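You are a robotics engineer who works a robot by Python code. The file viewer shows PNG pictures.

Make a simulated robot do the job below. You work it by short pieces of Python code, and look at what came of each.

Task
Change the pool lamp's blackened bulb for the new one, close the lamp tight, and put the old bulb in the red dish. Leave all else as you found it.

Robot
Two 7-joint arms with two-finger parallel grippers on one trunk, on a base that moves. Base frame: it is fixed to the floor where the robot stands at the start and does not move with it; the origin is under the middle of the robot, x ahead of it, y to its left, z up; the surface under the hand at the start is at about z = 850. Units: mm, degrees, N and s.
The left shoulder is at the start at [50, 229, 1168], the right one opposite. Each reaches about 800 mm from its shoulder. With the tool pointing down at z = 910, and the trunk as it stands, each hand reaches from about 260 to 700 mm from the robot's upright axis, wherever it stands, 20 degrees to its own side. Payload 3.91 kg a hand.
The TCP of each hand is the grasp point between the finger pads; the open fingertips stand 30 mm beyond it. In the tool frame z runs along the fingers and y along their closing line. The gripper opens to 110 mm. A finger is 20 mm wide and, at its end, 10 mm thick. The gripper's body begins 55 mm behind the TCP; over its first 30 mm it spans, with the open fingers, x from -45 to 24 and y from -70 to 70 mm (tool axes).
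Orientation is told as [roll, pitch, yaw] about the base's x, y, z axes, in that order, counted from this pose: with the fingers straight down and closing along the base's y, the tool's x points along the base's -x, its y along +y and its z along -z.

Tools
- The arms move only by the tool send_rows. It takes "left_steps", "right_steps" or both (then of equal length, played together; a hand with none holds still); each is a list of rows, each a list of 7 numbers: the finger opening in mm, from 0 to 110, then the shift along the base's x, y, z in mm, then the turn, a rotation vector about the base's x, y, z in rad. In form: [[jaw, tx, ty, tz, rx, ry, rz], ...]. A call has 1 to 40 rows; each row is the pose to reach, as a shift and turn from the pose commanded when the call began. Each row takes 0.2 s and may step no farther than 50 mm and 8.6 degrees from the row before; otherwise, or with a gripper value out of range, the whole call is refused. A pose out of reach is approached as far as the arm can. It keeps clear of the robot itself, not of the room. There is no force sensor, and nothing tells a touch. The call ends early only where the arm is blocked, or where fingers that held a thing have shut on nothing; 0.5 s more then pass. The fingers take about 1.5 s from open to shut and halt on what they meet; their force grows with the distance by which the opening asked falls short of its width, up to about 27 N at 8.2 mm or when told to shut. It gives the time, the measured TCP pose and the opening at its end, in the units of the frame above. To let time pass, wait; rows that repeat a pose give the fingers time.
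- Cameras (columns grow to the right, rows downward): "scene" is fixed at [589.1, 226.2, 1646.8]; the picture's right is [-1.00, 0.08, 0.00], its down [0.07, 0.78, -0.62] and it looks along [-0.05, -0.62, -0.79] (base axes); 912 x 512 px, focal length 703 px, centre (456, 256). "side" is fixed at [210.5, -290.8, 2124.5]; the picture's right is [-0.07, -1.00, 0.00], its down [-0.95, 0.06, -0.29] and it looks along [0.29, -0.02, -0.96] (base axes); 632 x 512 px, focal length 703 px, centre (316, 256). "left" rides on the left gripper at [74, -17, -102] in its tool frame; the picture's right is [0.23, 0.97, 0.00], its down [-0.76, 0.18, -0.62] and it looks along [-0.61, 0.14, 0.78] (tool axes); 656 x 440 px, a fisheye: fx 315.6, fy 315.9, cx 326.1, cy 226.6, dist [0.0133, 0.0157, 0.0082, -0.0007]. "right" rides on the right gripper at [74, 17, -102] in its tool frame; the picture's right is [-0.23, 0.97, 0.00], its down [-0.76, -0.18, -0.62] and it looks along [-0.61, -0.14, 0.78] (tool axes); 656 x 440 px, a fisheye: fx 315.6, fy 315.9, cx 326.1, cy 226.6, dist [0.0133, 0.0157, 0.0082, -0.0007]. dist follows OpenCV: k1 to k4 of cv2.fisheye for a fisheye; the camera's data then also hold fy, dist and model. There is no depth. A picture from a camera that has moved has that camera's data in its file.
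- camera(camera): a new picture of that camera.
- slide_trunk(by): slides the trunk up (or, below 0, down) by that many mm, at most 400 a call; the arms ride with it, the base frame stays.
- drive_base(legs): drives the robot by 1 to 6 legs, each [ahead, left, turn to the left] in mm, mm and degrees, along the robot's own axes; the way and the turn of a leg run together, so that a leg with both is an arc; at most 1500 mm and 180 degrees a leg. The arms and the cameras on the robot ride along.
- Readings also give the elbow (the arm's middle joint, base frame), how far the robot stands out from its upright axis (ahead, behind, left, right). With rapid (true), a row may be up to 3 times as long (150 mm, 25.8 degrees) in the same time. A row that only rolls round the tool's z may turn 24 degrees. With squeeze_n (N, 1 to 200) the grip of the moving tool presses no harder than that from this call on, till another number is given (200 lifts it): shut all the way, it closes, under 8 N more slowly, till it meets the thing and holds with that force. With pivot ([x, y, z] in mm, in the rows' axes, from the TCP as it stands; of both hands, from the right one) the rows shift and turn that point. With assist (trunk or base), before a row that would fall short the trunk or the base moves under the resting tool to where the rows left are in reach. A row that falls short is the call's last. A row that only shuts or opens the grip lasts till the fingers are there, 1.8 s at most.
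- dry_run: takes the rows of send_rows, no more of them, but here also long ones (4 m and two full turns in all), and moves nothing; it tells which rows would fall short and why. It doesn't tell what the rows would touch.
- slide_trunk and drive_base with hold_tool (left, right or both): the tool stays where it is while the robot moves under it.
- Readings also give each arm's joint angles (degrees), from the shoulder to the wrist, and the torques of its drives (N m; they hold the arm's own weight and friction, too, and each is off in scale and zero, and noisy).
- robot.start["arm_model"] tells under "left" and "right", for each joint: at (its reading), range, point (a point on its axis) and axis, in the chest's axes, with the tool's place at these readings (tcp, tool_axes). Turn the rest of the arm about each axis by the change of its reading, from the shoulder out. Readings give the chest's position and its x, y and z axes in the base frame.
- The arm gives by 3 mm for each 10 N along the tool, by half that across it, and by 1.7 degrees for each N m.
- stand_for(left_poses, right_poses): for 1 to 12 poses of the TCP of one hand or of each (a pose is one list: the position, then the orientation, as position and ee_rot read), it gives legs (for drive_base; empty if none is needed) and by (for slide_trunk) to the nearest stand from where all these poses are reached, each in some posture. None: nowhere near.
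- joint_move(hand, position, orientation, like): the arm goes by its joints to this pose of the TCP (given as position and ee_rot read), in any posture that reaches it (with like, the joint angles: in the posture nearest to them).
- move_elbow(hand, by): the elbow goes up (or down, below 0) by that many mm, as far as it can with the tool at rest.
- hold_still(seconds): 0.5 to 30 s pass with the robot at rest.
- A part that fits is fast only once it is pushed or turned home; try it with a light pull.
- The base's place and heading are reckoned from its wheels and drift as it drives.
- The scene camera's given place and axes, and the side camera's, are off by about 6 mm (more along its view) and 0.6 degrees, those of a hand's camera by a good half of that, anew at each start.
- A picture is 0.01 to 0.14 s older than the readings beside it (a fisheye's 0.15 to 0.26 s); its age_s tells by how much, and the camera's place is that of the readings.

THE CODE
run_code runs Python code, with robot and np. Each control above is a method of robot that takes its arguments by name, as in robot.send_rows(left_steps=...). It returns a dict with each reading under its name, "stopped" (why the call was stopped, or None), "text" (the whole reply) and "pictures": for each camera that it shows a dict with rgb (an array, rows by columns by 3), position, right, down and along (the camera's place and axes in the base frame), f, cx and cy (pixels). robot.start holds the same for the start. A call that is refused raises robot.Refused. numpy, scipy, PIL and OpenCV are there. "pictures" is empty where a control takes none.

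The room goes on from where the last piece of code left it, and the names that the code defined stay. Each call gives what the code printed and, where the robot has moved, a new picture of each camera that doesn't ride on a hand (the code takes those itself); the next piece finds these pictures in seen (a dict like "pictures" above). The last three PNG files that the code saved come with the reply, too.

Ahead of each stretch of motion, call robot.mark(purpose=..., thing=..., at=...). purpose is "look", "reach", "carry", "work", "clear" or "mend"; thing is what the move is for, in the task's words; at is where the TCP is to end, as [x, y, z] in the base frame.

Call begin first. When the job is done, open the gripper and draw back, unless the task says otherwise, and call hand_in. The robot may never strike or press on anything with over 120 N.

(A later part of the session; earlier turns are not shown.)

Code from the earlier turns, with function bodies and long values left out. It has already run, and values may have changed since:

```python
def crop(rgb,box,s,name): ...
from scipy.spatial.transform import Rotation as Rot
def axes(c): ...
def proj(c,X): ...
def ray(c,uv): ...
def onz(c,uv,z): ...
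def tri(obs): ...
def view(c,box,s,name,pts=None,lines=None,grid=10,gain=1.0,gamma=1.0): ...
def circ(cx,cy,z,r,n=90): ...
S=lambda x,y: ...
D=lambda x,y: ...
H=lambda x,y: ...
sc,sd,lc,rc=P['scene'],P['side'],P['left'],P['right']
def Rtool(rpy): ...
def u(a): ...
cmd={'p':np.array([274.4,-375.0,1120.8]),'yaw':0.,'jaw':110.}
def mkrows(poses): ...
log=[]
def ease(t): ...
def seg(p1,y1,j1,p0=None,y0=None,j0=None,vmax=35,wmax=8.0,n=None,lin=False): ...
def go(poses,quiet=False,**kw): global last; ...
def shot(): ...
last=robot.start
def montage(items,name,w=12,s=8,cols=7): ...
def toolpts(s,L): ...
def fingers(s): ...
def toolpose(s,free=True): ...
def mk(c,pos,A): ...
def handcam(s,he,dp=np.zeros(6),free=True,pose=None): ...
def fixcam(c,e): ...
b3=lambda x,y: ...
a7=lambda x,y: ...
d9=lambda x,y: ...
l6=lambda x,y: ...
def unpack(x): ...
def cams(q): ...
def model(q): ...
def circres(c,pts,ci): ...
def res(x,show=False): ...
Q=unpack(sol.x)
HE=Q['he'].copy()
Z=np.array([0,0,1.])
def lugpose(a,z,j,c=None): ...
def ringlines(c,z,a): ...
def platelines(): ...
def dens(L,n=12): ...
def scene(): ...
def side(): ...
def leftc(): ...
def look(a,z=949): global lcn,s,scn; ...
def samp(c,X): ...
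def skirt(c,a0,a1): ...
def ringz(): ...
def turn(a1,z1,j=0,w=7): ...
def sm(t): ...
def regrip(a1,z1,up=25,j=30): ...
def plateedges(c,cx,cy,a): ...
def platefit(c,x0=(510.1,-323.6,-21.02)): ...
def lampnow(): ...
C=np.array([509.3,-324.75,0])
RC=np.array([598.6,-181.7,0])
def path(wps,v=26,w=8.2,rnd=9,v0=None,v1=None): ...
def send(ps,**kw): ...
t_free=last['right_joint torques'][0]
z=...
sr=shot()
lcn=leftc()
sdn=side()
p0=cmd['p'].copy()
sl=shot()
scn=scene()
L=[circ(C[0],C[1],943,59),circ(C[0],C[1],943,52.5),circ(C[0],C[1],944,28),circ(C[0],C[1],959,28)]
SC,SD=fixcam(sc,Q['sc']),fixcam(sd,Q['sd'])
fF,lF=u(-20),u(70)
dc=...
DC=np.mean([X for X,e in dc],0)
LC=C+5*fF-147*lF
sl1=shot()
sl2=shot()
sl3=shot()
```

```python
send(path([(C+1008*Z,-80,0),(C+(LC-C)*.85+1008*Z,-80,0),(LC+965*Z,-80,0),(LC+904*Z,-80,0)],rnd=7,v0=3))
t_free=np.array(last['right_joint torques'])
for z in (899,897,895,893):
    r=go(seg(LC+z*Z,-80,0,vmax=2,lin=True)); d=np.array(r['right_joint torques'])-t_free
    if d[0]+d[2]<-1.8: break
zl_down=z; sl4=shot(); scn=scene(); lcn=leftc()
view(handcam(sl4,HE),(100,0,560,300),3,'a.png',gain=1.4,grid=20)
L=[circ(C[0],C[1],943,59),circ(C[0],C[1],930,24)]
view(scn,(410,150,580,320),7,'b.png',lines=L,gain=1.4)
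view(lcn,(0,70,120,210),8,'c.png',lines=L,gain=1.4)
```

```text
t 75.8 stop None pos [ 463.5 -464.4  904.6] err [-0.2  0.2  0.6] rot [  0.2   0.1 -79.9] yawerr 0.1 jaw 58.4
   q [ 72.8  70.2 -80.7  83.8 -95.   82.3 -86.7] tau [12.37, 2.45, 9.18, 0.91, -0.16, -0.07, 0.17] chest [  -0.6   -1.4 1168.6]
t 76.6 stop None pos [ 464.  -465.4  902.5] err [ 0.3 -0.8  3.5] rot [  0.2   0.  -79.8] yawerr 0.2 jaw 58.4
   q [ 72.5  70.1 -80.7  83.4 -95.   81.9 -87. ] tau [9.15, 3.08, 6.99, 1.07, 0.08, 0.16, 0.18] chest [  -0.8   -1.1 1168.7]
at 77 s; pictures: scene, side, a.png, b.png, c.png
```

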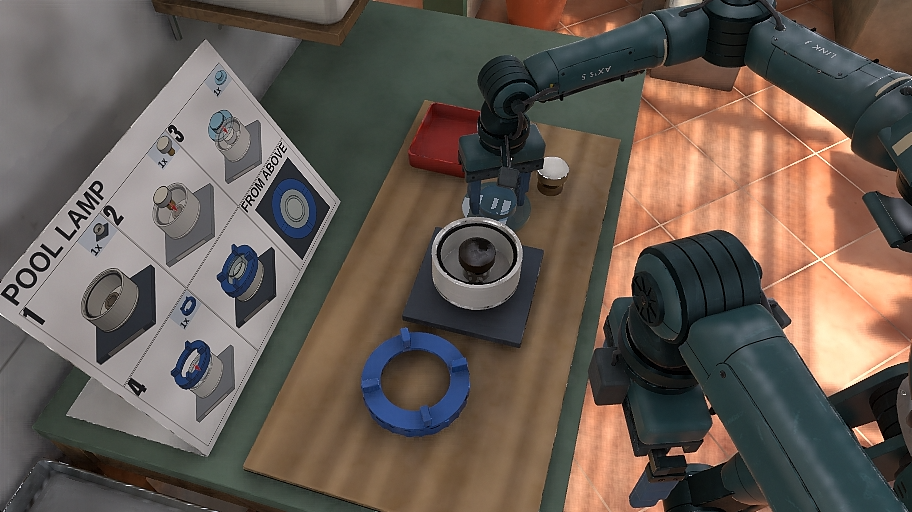

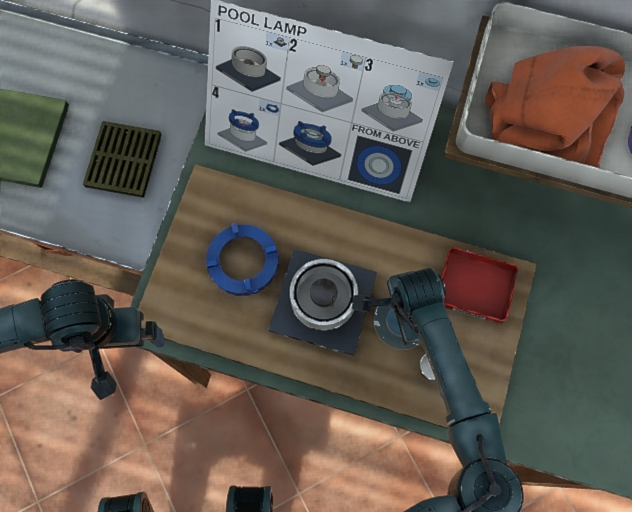

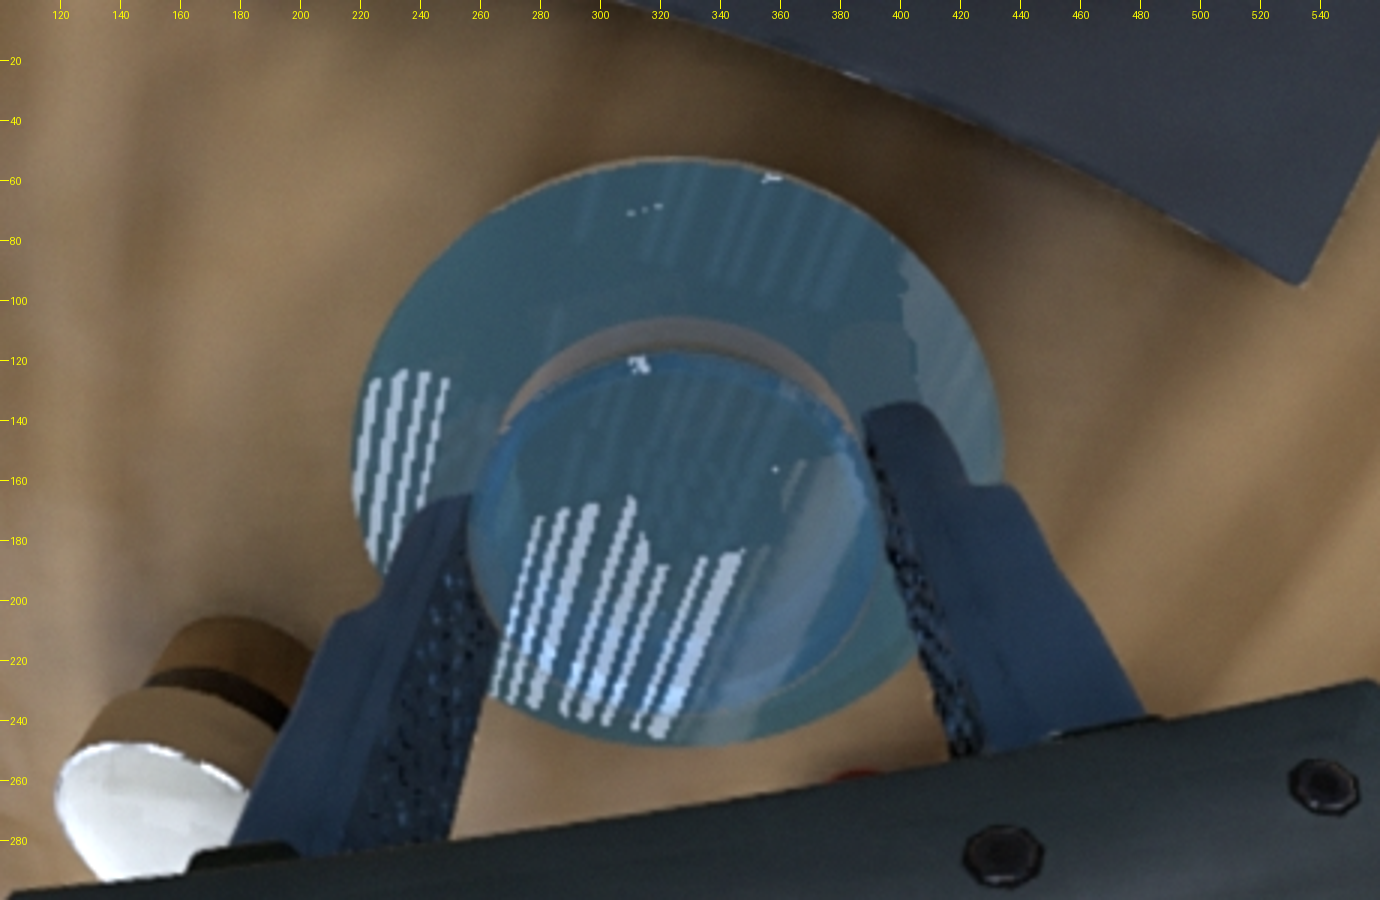

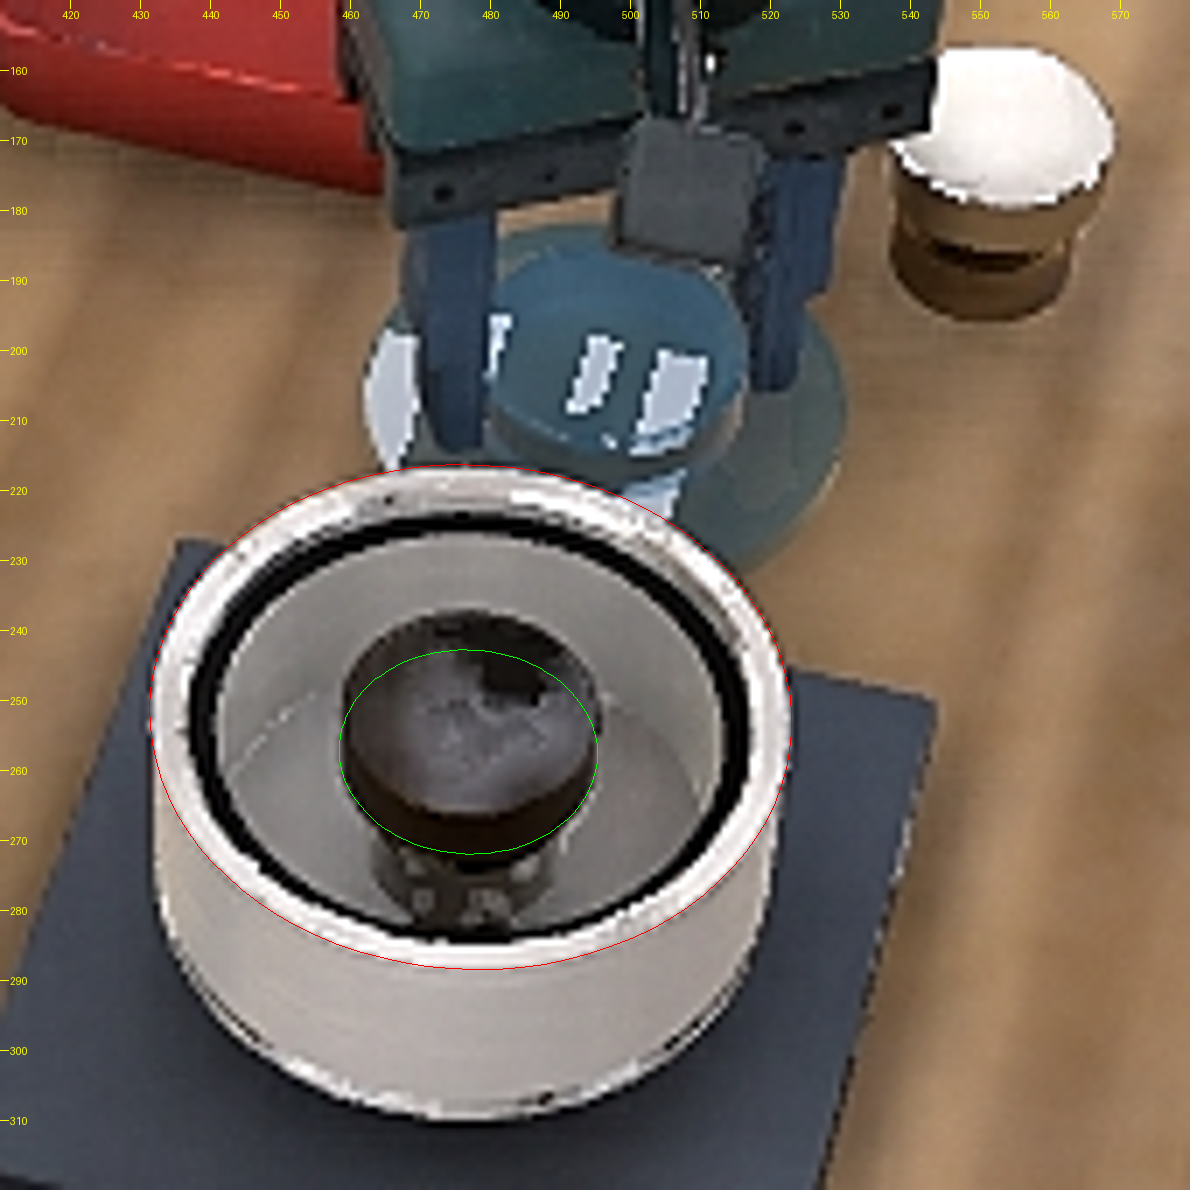

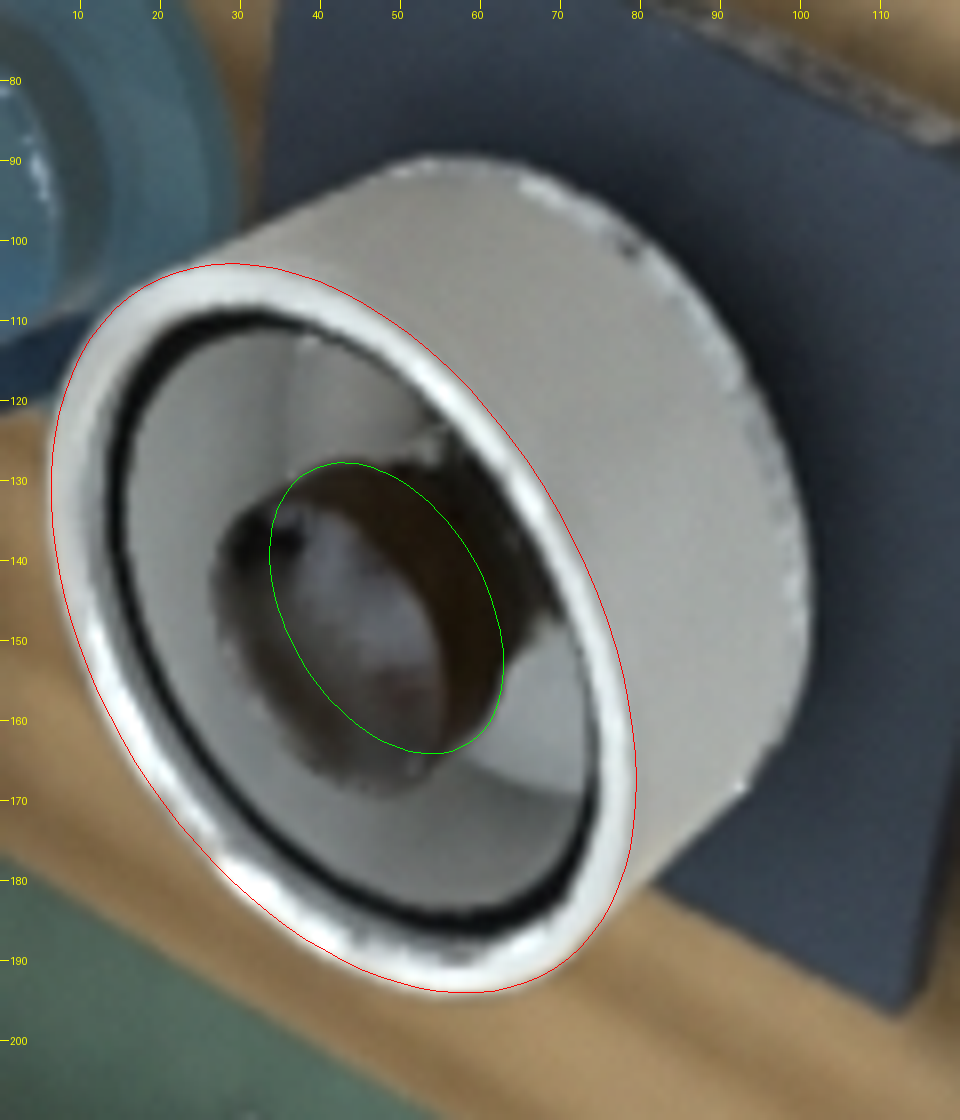

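```python
robot.mark(purpose='clear',thing="pool lamp's lens",at=[float(LC[0]),float(LC[1]),901])
go([(LC+901.5*Z,-80,0),(LC+901.5*Z,-80,74)]); sl5=shot()
robot.mark(purpose='reach',thing="blackened bulb",at=[509.3,-324.7,956])
send(path([(LC+945*Z,-80,74),(LC+(C-LC)*.2+1003*Z,-100,70),(C+(LC-C)*.08+1005*Z,-165,60),(C+985*Z,-170,60)],v=32,rnd=7))
sb0=shot(); scn=scene()
L=[circ(C[0],C[1],943,59),circ(C[0],C[1],940.5,24),circ(C[0],C[1],924.5,24),circ(C[0],C[1],936,45)]
view(handcam(sb0,HE),(180,20,470,260),4.5,'a.png',lines=L,gain=1.4,grid=20)
view(scn,(410,170,550,320),7,'b.png',lines=L,gain=1.4)
```

```text
t 77.3 stop None pos [ 463.2 -464.5  901.7] err [-0.5  0.1  0.2] rot [  0.2   0.  -79.8] yawerr 0.2 jaw 74.1
   q [ 72.5  70.1 -80.7  83.6 -95.1  82.  -86.8] tau [11.64, 3.22, 8.77, 0.45, -0.04, -0.07, 0.11] chest [  -0.6   -1.3 1168.5]
t 81.5 stop None pos [ 508.8 -326.4  986.2] err [-0.5 -1.6  1.2] rot [   0.1   -0.2 -170.2] yawerr -0.2 jaw 60.0
   q [ 82.7  54.  -77.9  87.  -94.7  96.1  22.6] tau [14.72, 0.14, 8.78, 0.98, -0.18, -0.1, 0.16] chest [  -0.1   -0.1 1167.6]
at 81 s; pictures: scene, side, a.png, b.png
```

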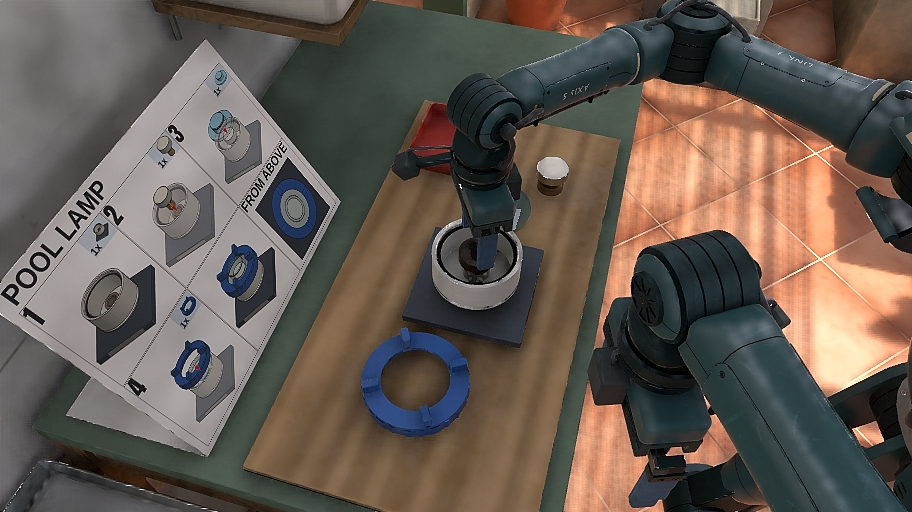

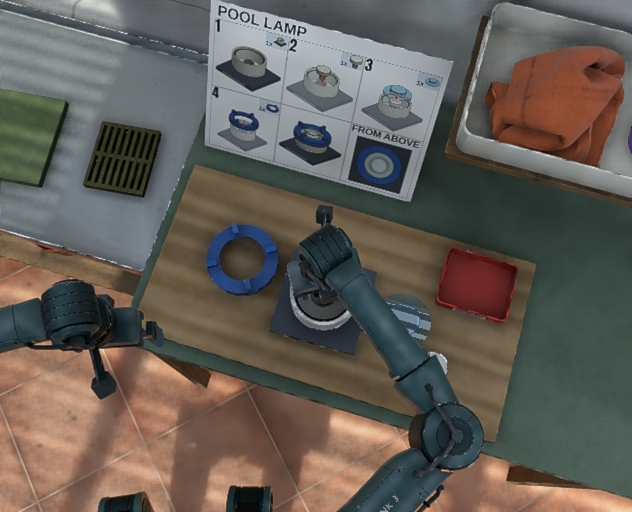

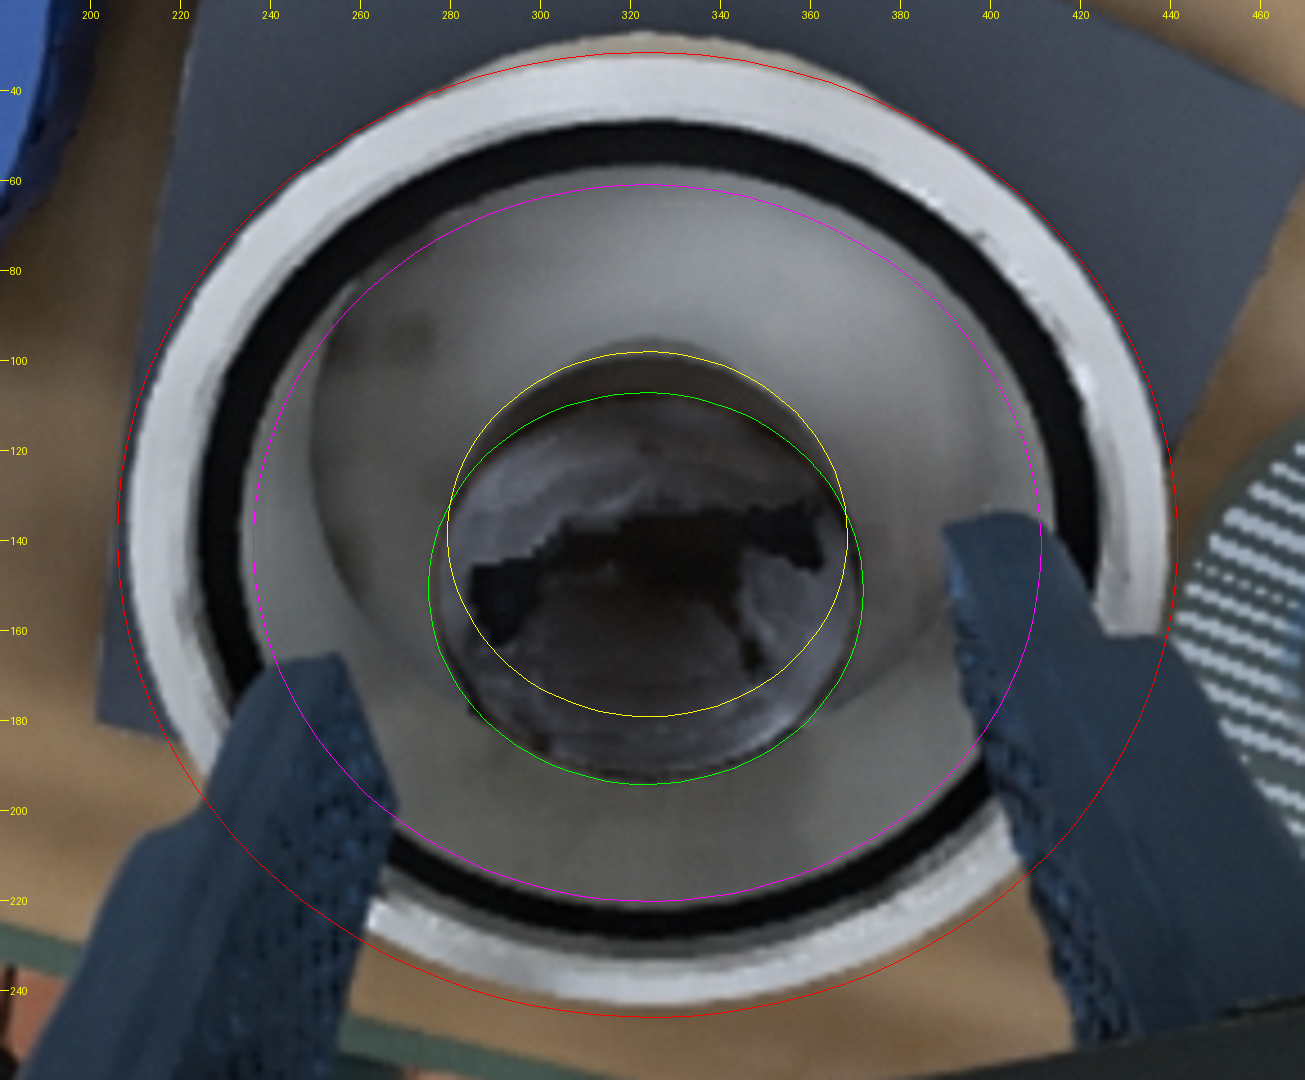

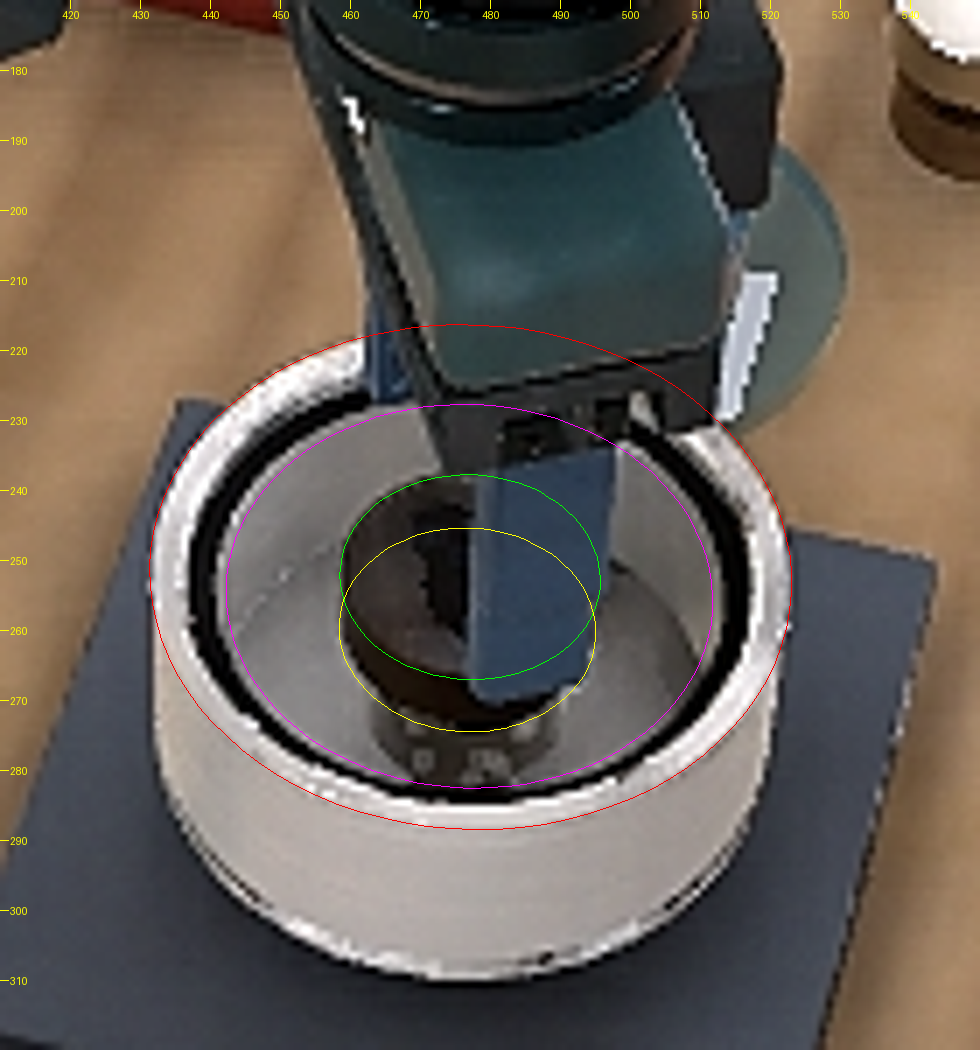

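```python
go(seg(C+956*Z,-170,60,n=4)); sb1=shot()
robot.mark(purpose='work',thing="blackened bulb",at=[509.3,-324.7,959])
go([(C+956*Z,-170,0)],squeeze_n=22); sb2=shot()
go([(C+z*Z,-170,0) for z in (957.5,959)]); sb3=shot()
def hc(s): return handcam(s,HE,pose=(s['cmd']['p'],Rtool([0,0,s['cmd']['yaw']])))
for s_,n in((sb2,'a'),(sb3,'b')): view(hc(s_),(170,20,480,290),3.5,n+'.png',lines=L[:2],gain=1.4,grid=20)
```

```text
t 82.5 stop None pos [ 509.6 -324.2  957.7] err [0.3 0.6 1.7] rot [   0.1   -0.2 -170.1] yawerr -0.1 jaw 60.0
   q [ 79.8  53.9 -78.8  87.1 -96.2  92.8  22.6] tau [15.03, 1.4, 9.0, 0.99, -0.23, -0.11, 0.13] chest [  -0.1    0.  1167.6]
t 83.5 stop None pos [ 509.6 -324.4  957.8] err [0.3 0.4 1.8] rot [   0.1   -0.2 -170.1] yawerr -0.1 jaw 46.4
   q [ 79.8  54.  -78.8  87.2 -96.2  92.8  22.5] tau [15.02, 0.87, 8.93, 0.76, -0.09, -0.01, 0.13] chest [  -0.2    0.  1167.6]
t 84.1 stop None pos [ 510.2 -324.2  960.3] err [0.9 0.6 1.3] rot [   0.1   -0.2 -170.1] yawerr -0.1 jaw 46.4
   q [ 80.   53.8 -78.7  86.9 -96.1  93.   22.4] tau [15.8, 0.39, 9.05, 0.68, -0.09, 0.02, 0.11] chest [  -0.2    0.  1167.6]
at 84 s; pictures: scene, side, a.png, b.png
```

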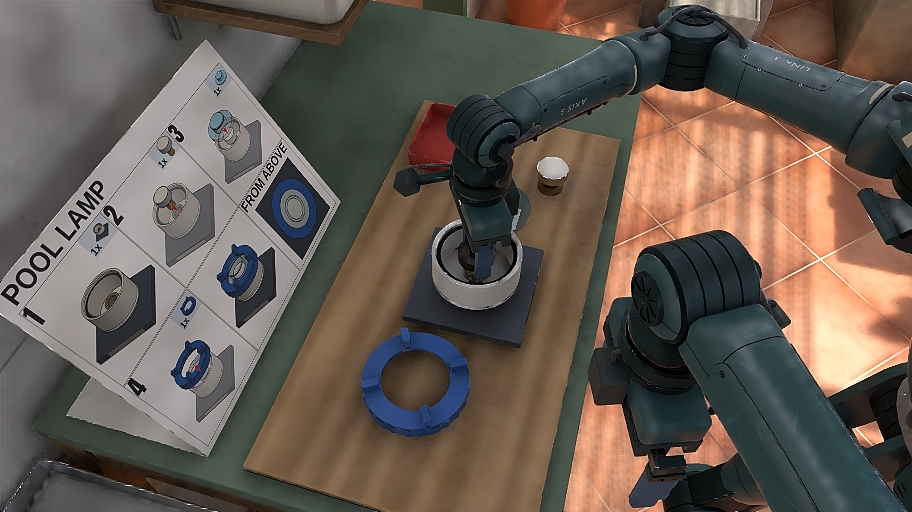

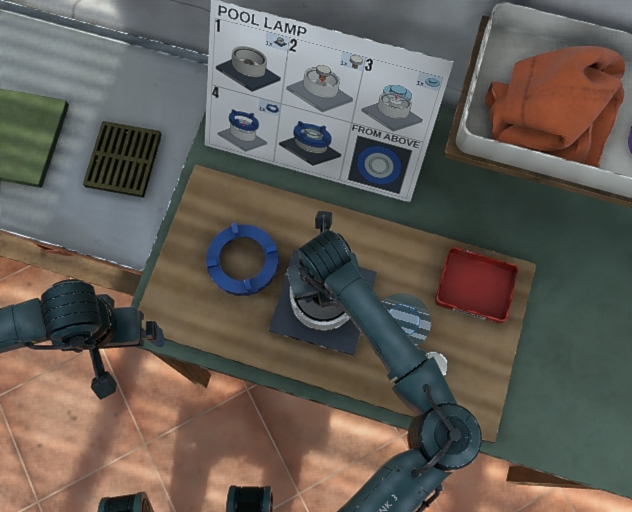

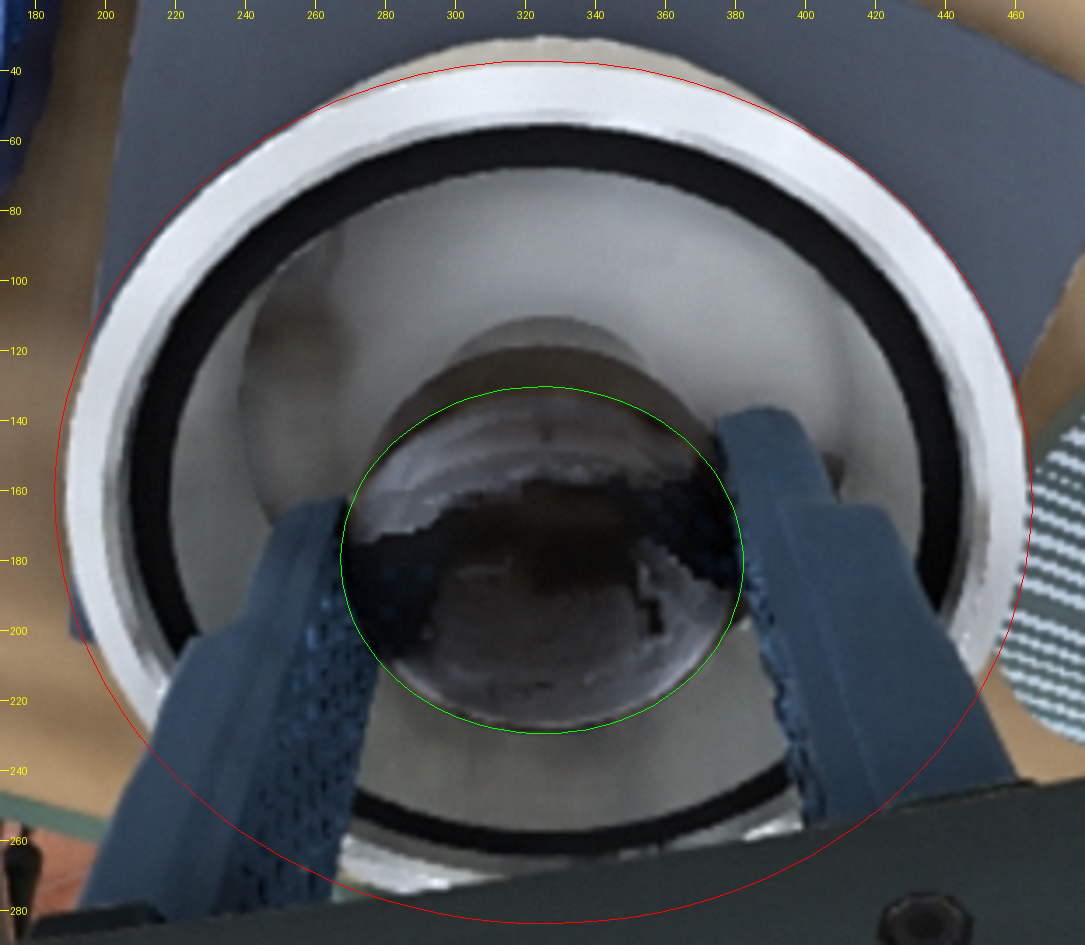

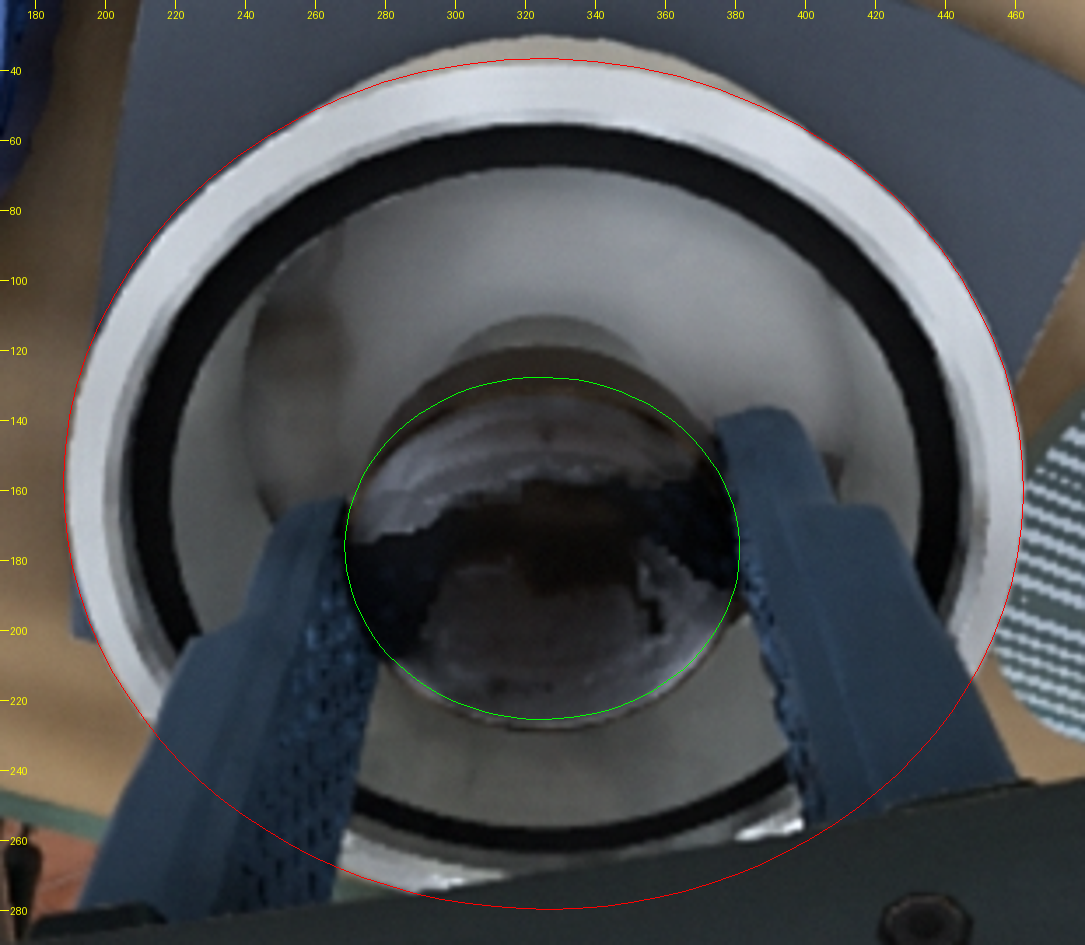

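```python
print(sb3['age_s']); sb4=shot(); print(sb4['age_s'],sb4['position']-sb2['position'])
view(hc(sb4),(170,20,480,290),3.5,'a.png',lines=L[:2],gain=1.4,grid=20)
lcn2=leftc(); view(lcn2,(0,70,120,210),8,'c.png',lines=L[:3],gain=1.4)
```

```text
0.173
0.173 [ 1.8 -0.3  1.4]
at 84 s; pictures: a.png, c.png
```

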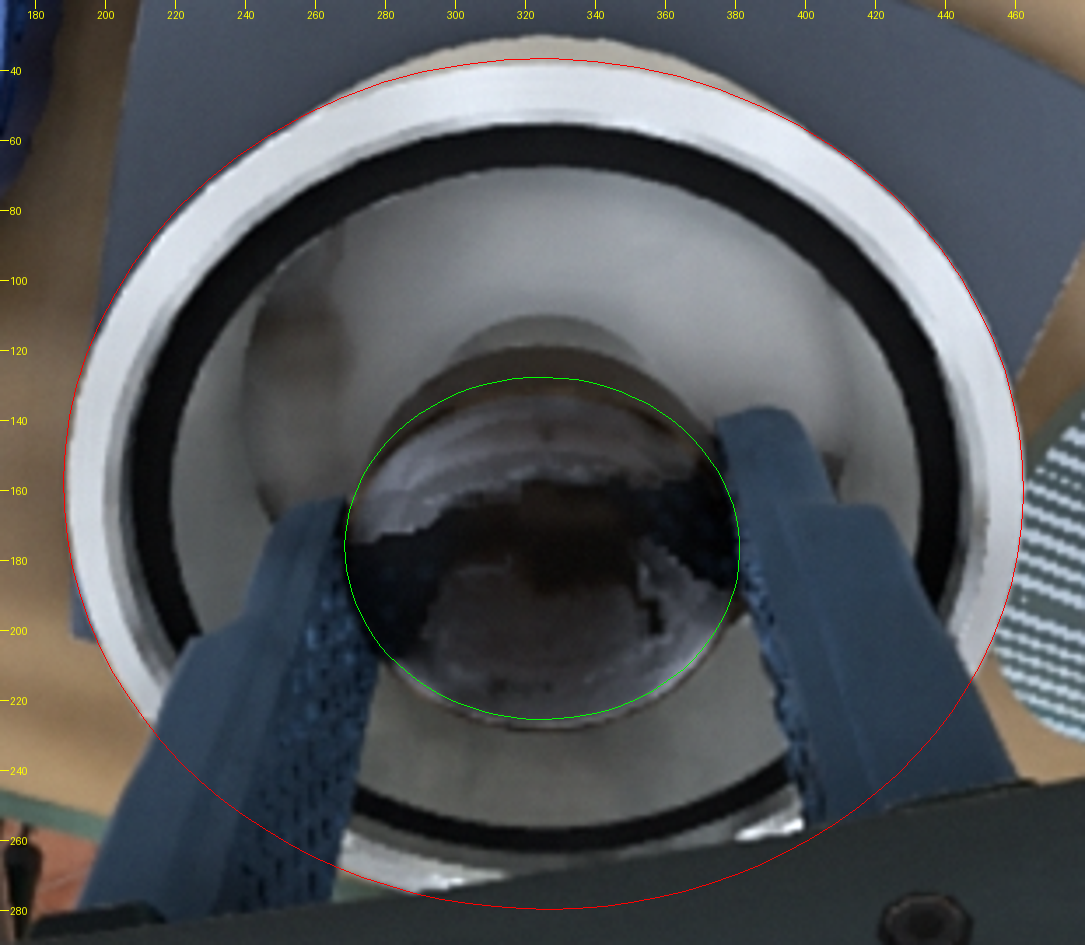

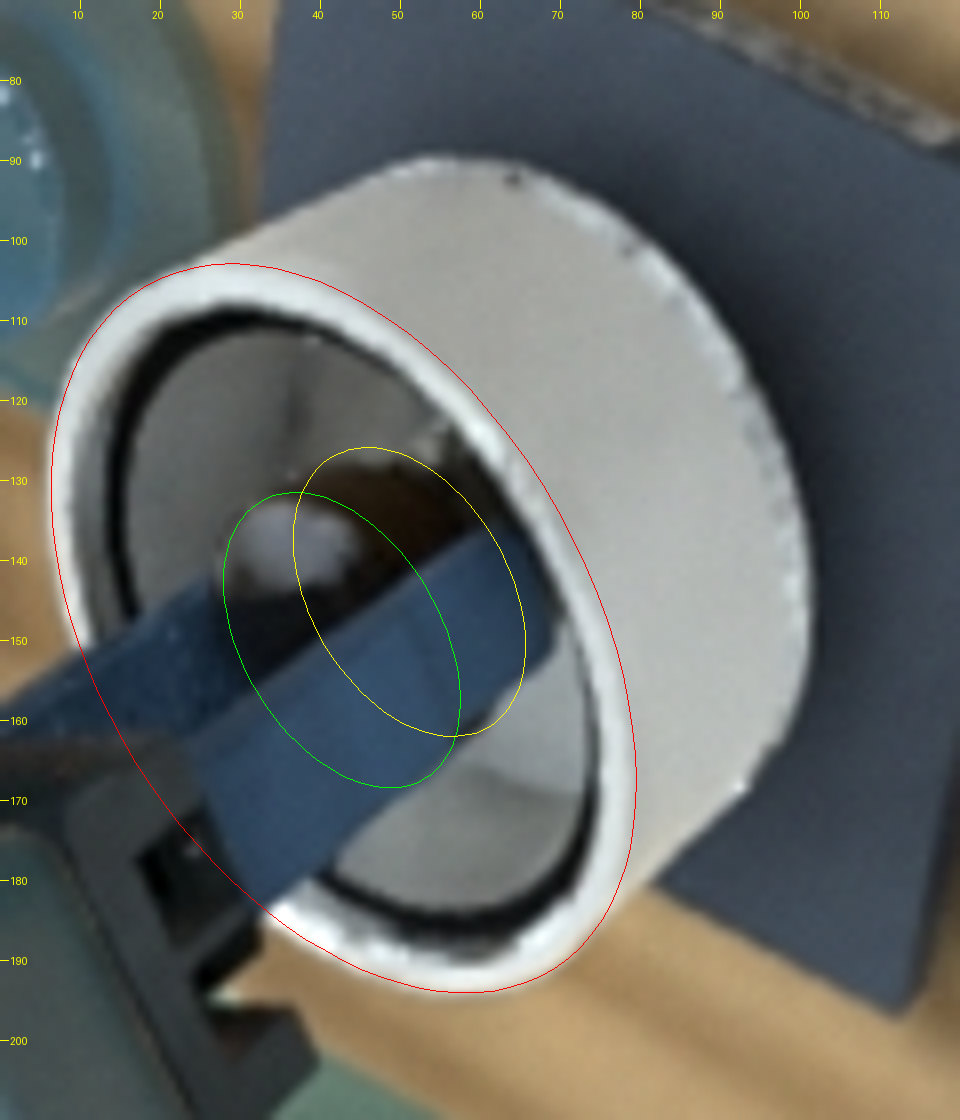

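```python
AM=robot.start['arm_model']['right']
def fk(q):
    R=np.eye(3); t=np.zeros(3); ax=[];pt=[]
    for a,p,q0,qq in zip(AM['axis'],AM['point'],AM['at'],q):
        a=np.array(a);p=np.array(p); ax.append(R@a); pt.append(R@p+t)
        Ri=Rot.from_rotvec(a*np.radians(qq-q0)).as_matrix(); t=R@(p-Ri@p)+t; R=R@Ri
    P_=R@np.array(AM['tcp'])+t
    J=np.array([np.r_[np.cross(a,P_-p)/1000,a] for a,p in zip(ax,pt)])
    return P_,J
def wrench(r,r0):
    _,J=fk(r['right_joint angles']); d=np.array(r['right_joint torques'])-r0['right_joint torques']; w=1/np.array([.5,.5,.25,.25,.08,.08,.04])
    A=np.r_[J*w[:,None],np.diag([1/30,1/30,1/30,3,3,1])]; return np.linalg.lstsq(A,np.r_[d*w,np.zeros(6)],rcond=None)[0]
for c_,r_ in log[-12:]: print(r_['time'],fk(r_['right_joint angles'])[0]+[0,0,1168.5]-c_['p'])
rb0=log[-2][1]; print(wrench(last,rb0))
go([(C+z*Z,-170,0) for z in (960,961,962)]); sb5=shot(); print(wrench(last,rb0),fk(last['right_joint angles'])[0]+[0,0,1168.5]-cmd['p'])
view(hc(sb5),(170,20,480,290),3.5,'a.png',lines=L[:2],gain=1.4,grid=20)
lcn2=leftc(); view(lcn2,(0,70,120,210),8,'c.png',lines=L[:3],gain=1.4)
```

```text
65.6 [-0.2 -0.2  0.1]
69.3 [0.6 0.3 1.2]
70.6 [0.1 0.5 0.8]
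71.6 [0.4 0.  0.8]
72.3 [-0.9  1.  -0.1]
75.8 [-0.3  0.8  0.1]
76.6 [ 0.3 -0.4  2.7]
77.3 [-0.1  0.4  0.3]
81.5 [ 0.4 -1.2  1.8]
82.5 [0.  0.7 2.6]
83.5 [-0.3  0.3  2.7]
84.1 [0.9 0.6 1.6]
[ 0.9  0.3  0.9 -0.1  0.2  0. ]
t 84.9 stop None pos [ 509.9 -324.3  963.6] err [0.6 0.4 1.6] rot [   0.1   -0.2 -170.1] yawerr -0.1 jaw 46.4
   q [ 80.3  53.8 -78.6  86.9 -95.9  93.4  22.4] tau [15.89, 1.11, 9.17, 0.95, -0.16, -0.02, 0.15] chest [  -0.2    0.  1167.6]
[-0.5  0.   1.2 -0.1 -0.1 -0. ] [0.8 0.6 1.6]
at 85 s; pictures: scene, side, a.png, c.png
```

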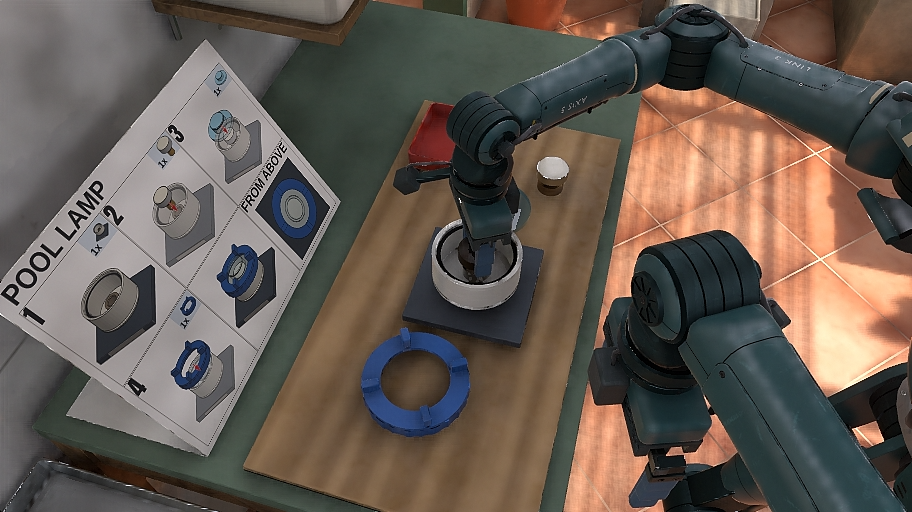

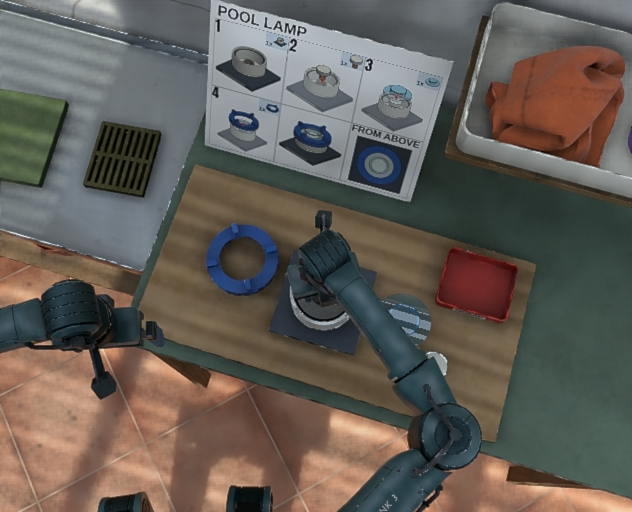

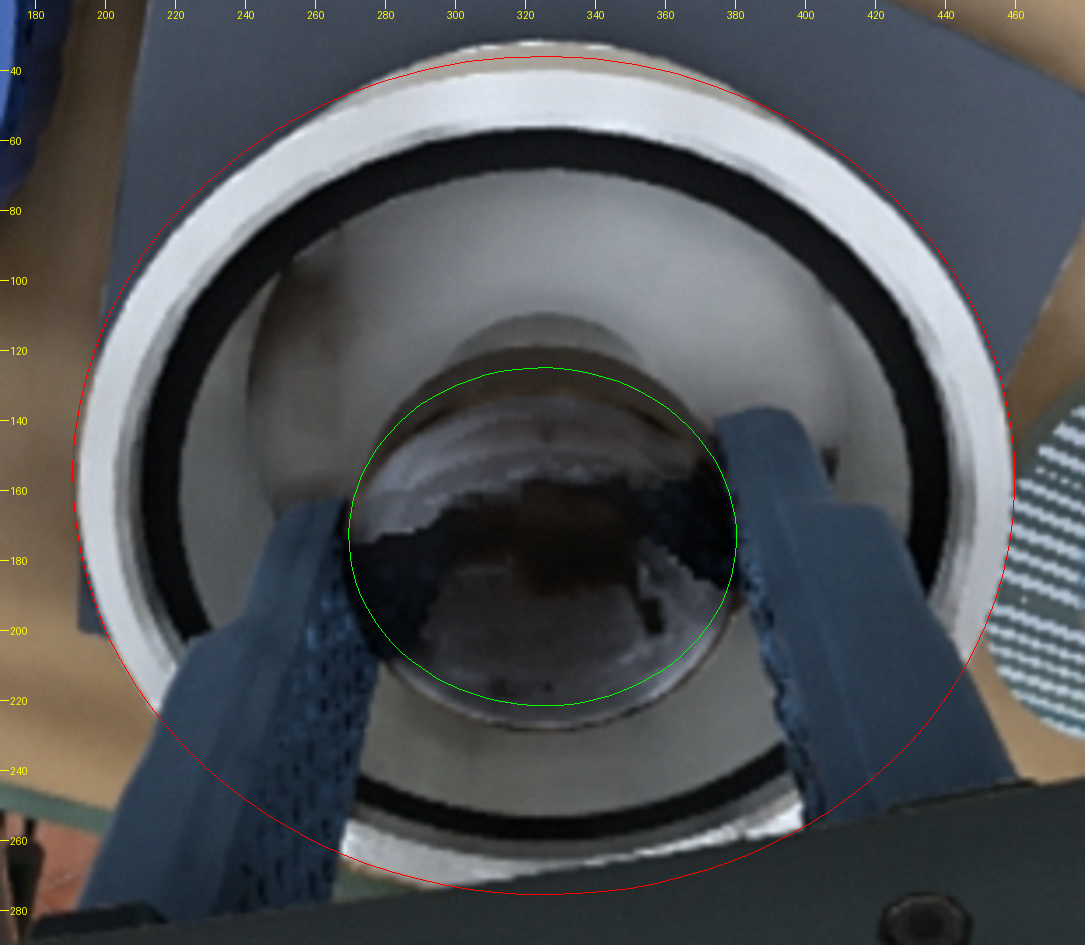

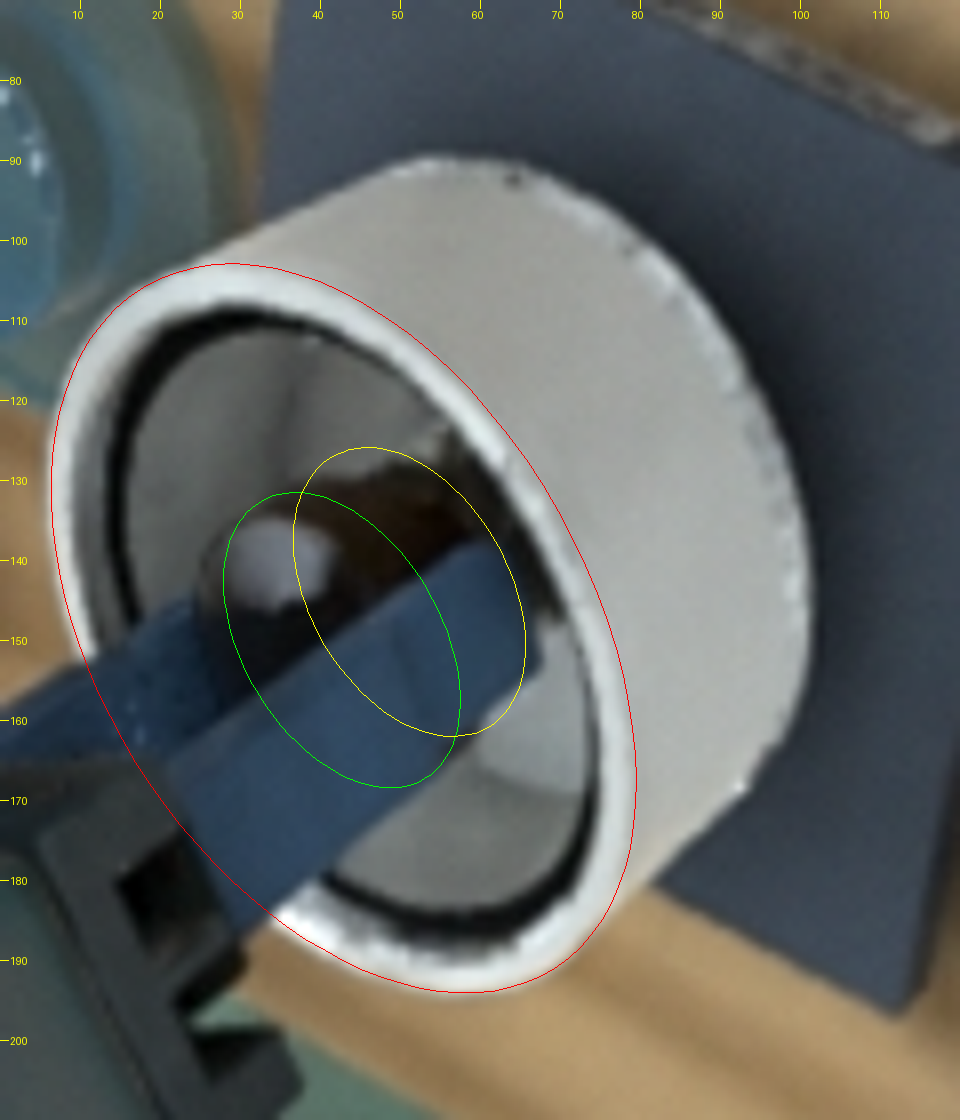

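```python
robot.mark(purpose='carry',thing="blackened bulb",at=[float(DC[0]),float(DC[1]),920])
go([(C+z*Z,-170,0) for z in (965,970,977,986,997,1008,1016,1020)]); sb6=shot(); print(wrench(last,rb0))
lcn2=leftc(); scn=scene()
L2=[circ(C[0],C[1],1004.5,23.5),circ(C[0],C[1],988.5,23.5),circ(C[0],C[1],964.5,10)]
view(hc(sb6),(170,0,480,270),3.5,'a.png',lines=L[:1],gain=1.4,grid=20)
view(scn,(420,170,540,310),8,'b.png',lines=L2,gain=1.5)
view(lcn2,(0,90,100,210),8,'c.png',lines=L2,gain=1.4)
```

```text
t 86.9 stop None pos [ 508.2 -324.6 1020.8] err [-1.1  0.1  0.8] rot [   0.1   -0.2 -170.1] yawerr -0.1 jaw 46.4
   q [ 86.3  53.8 -77.2  87.1 -92.7 100.   22.9] tau [15.4, -0.03, 9.02, 0.44, -0.16, -0.1, 0.1] chest [  -0.1    0.3 1169.1]
[ 2.3  0.5  0.4 -0.1  0.3  0. ]
at 87 s; pictures: scene, side, a.png, b.png, c.png
```

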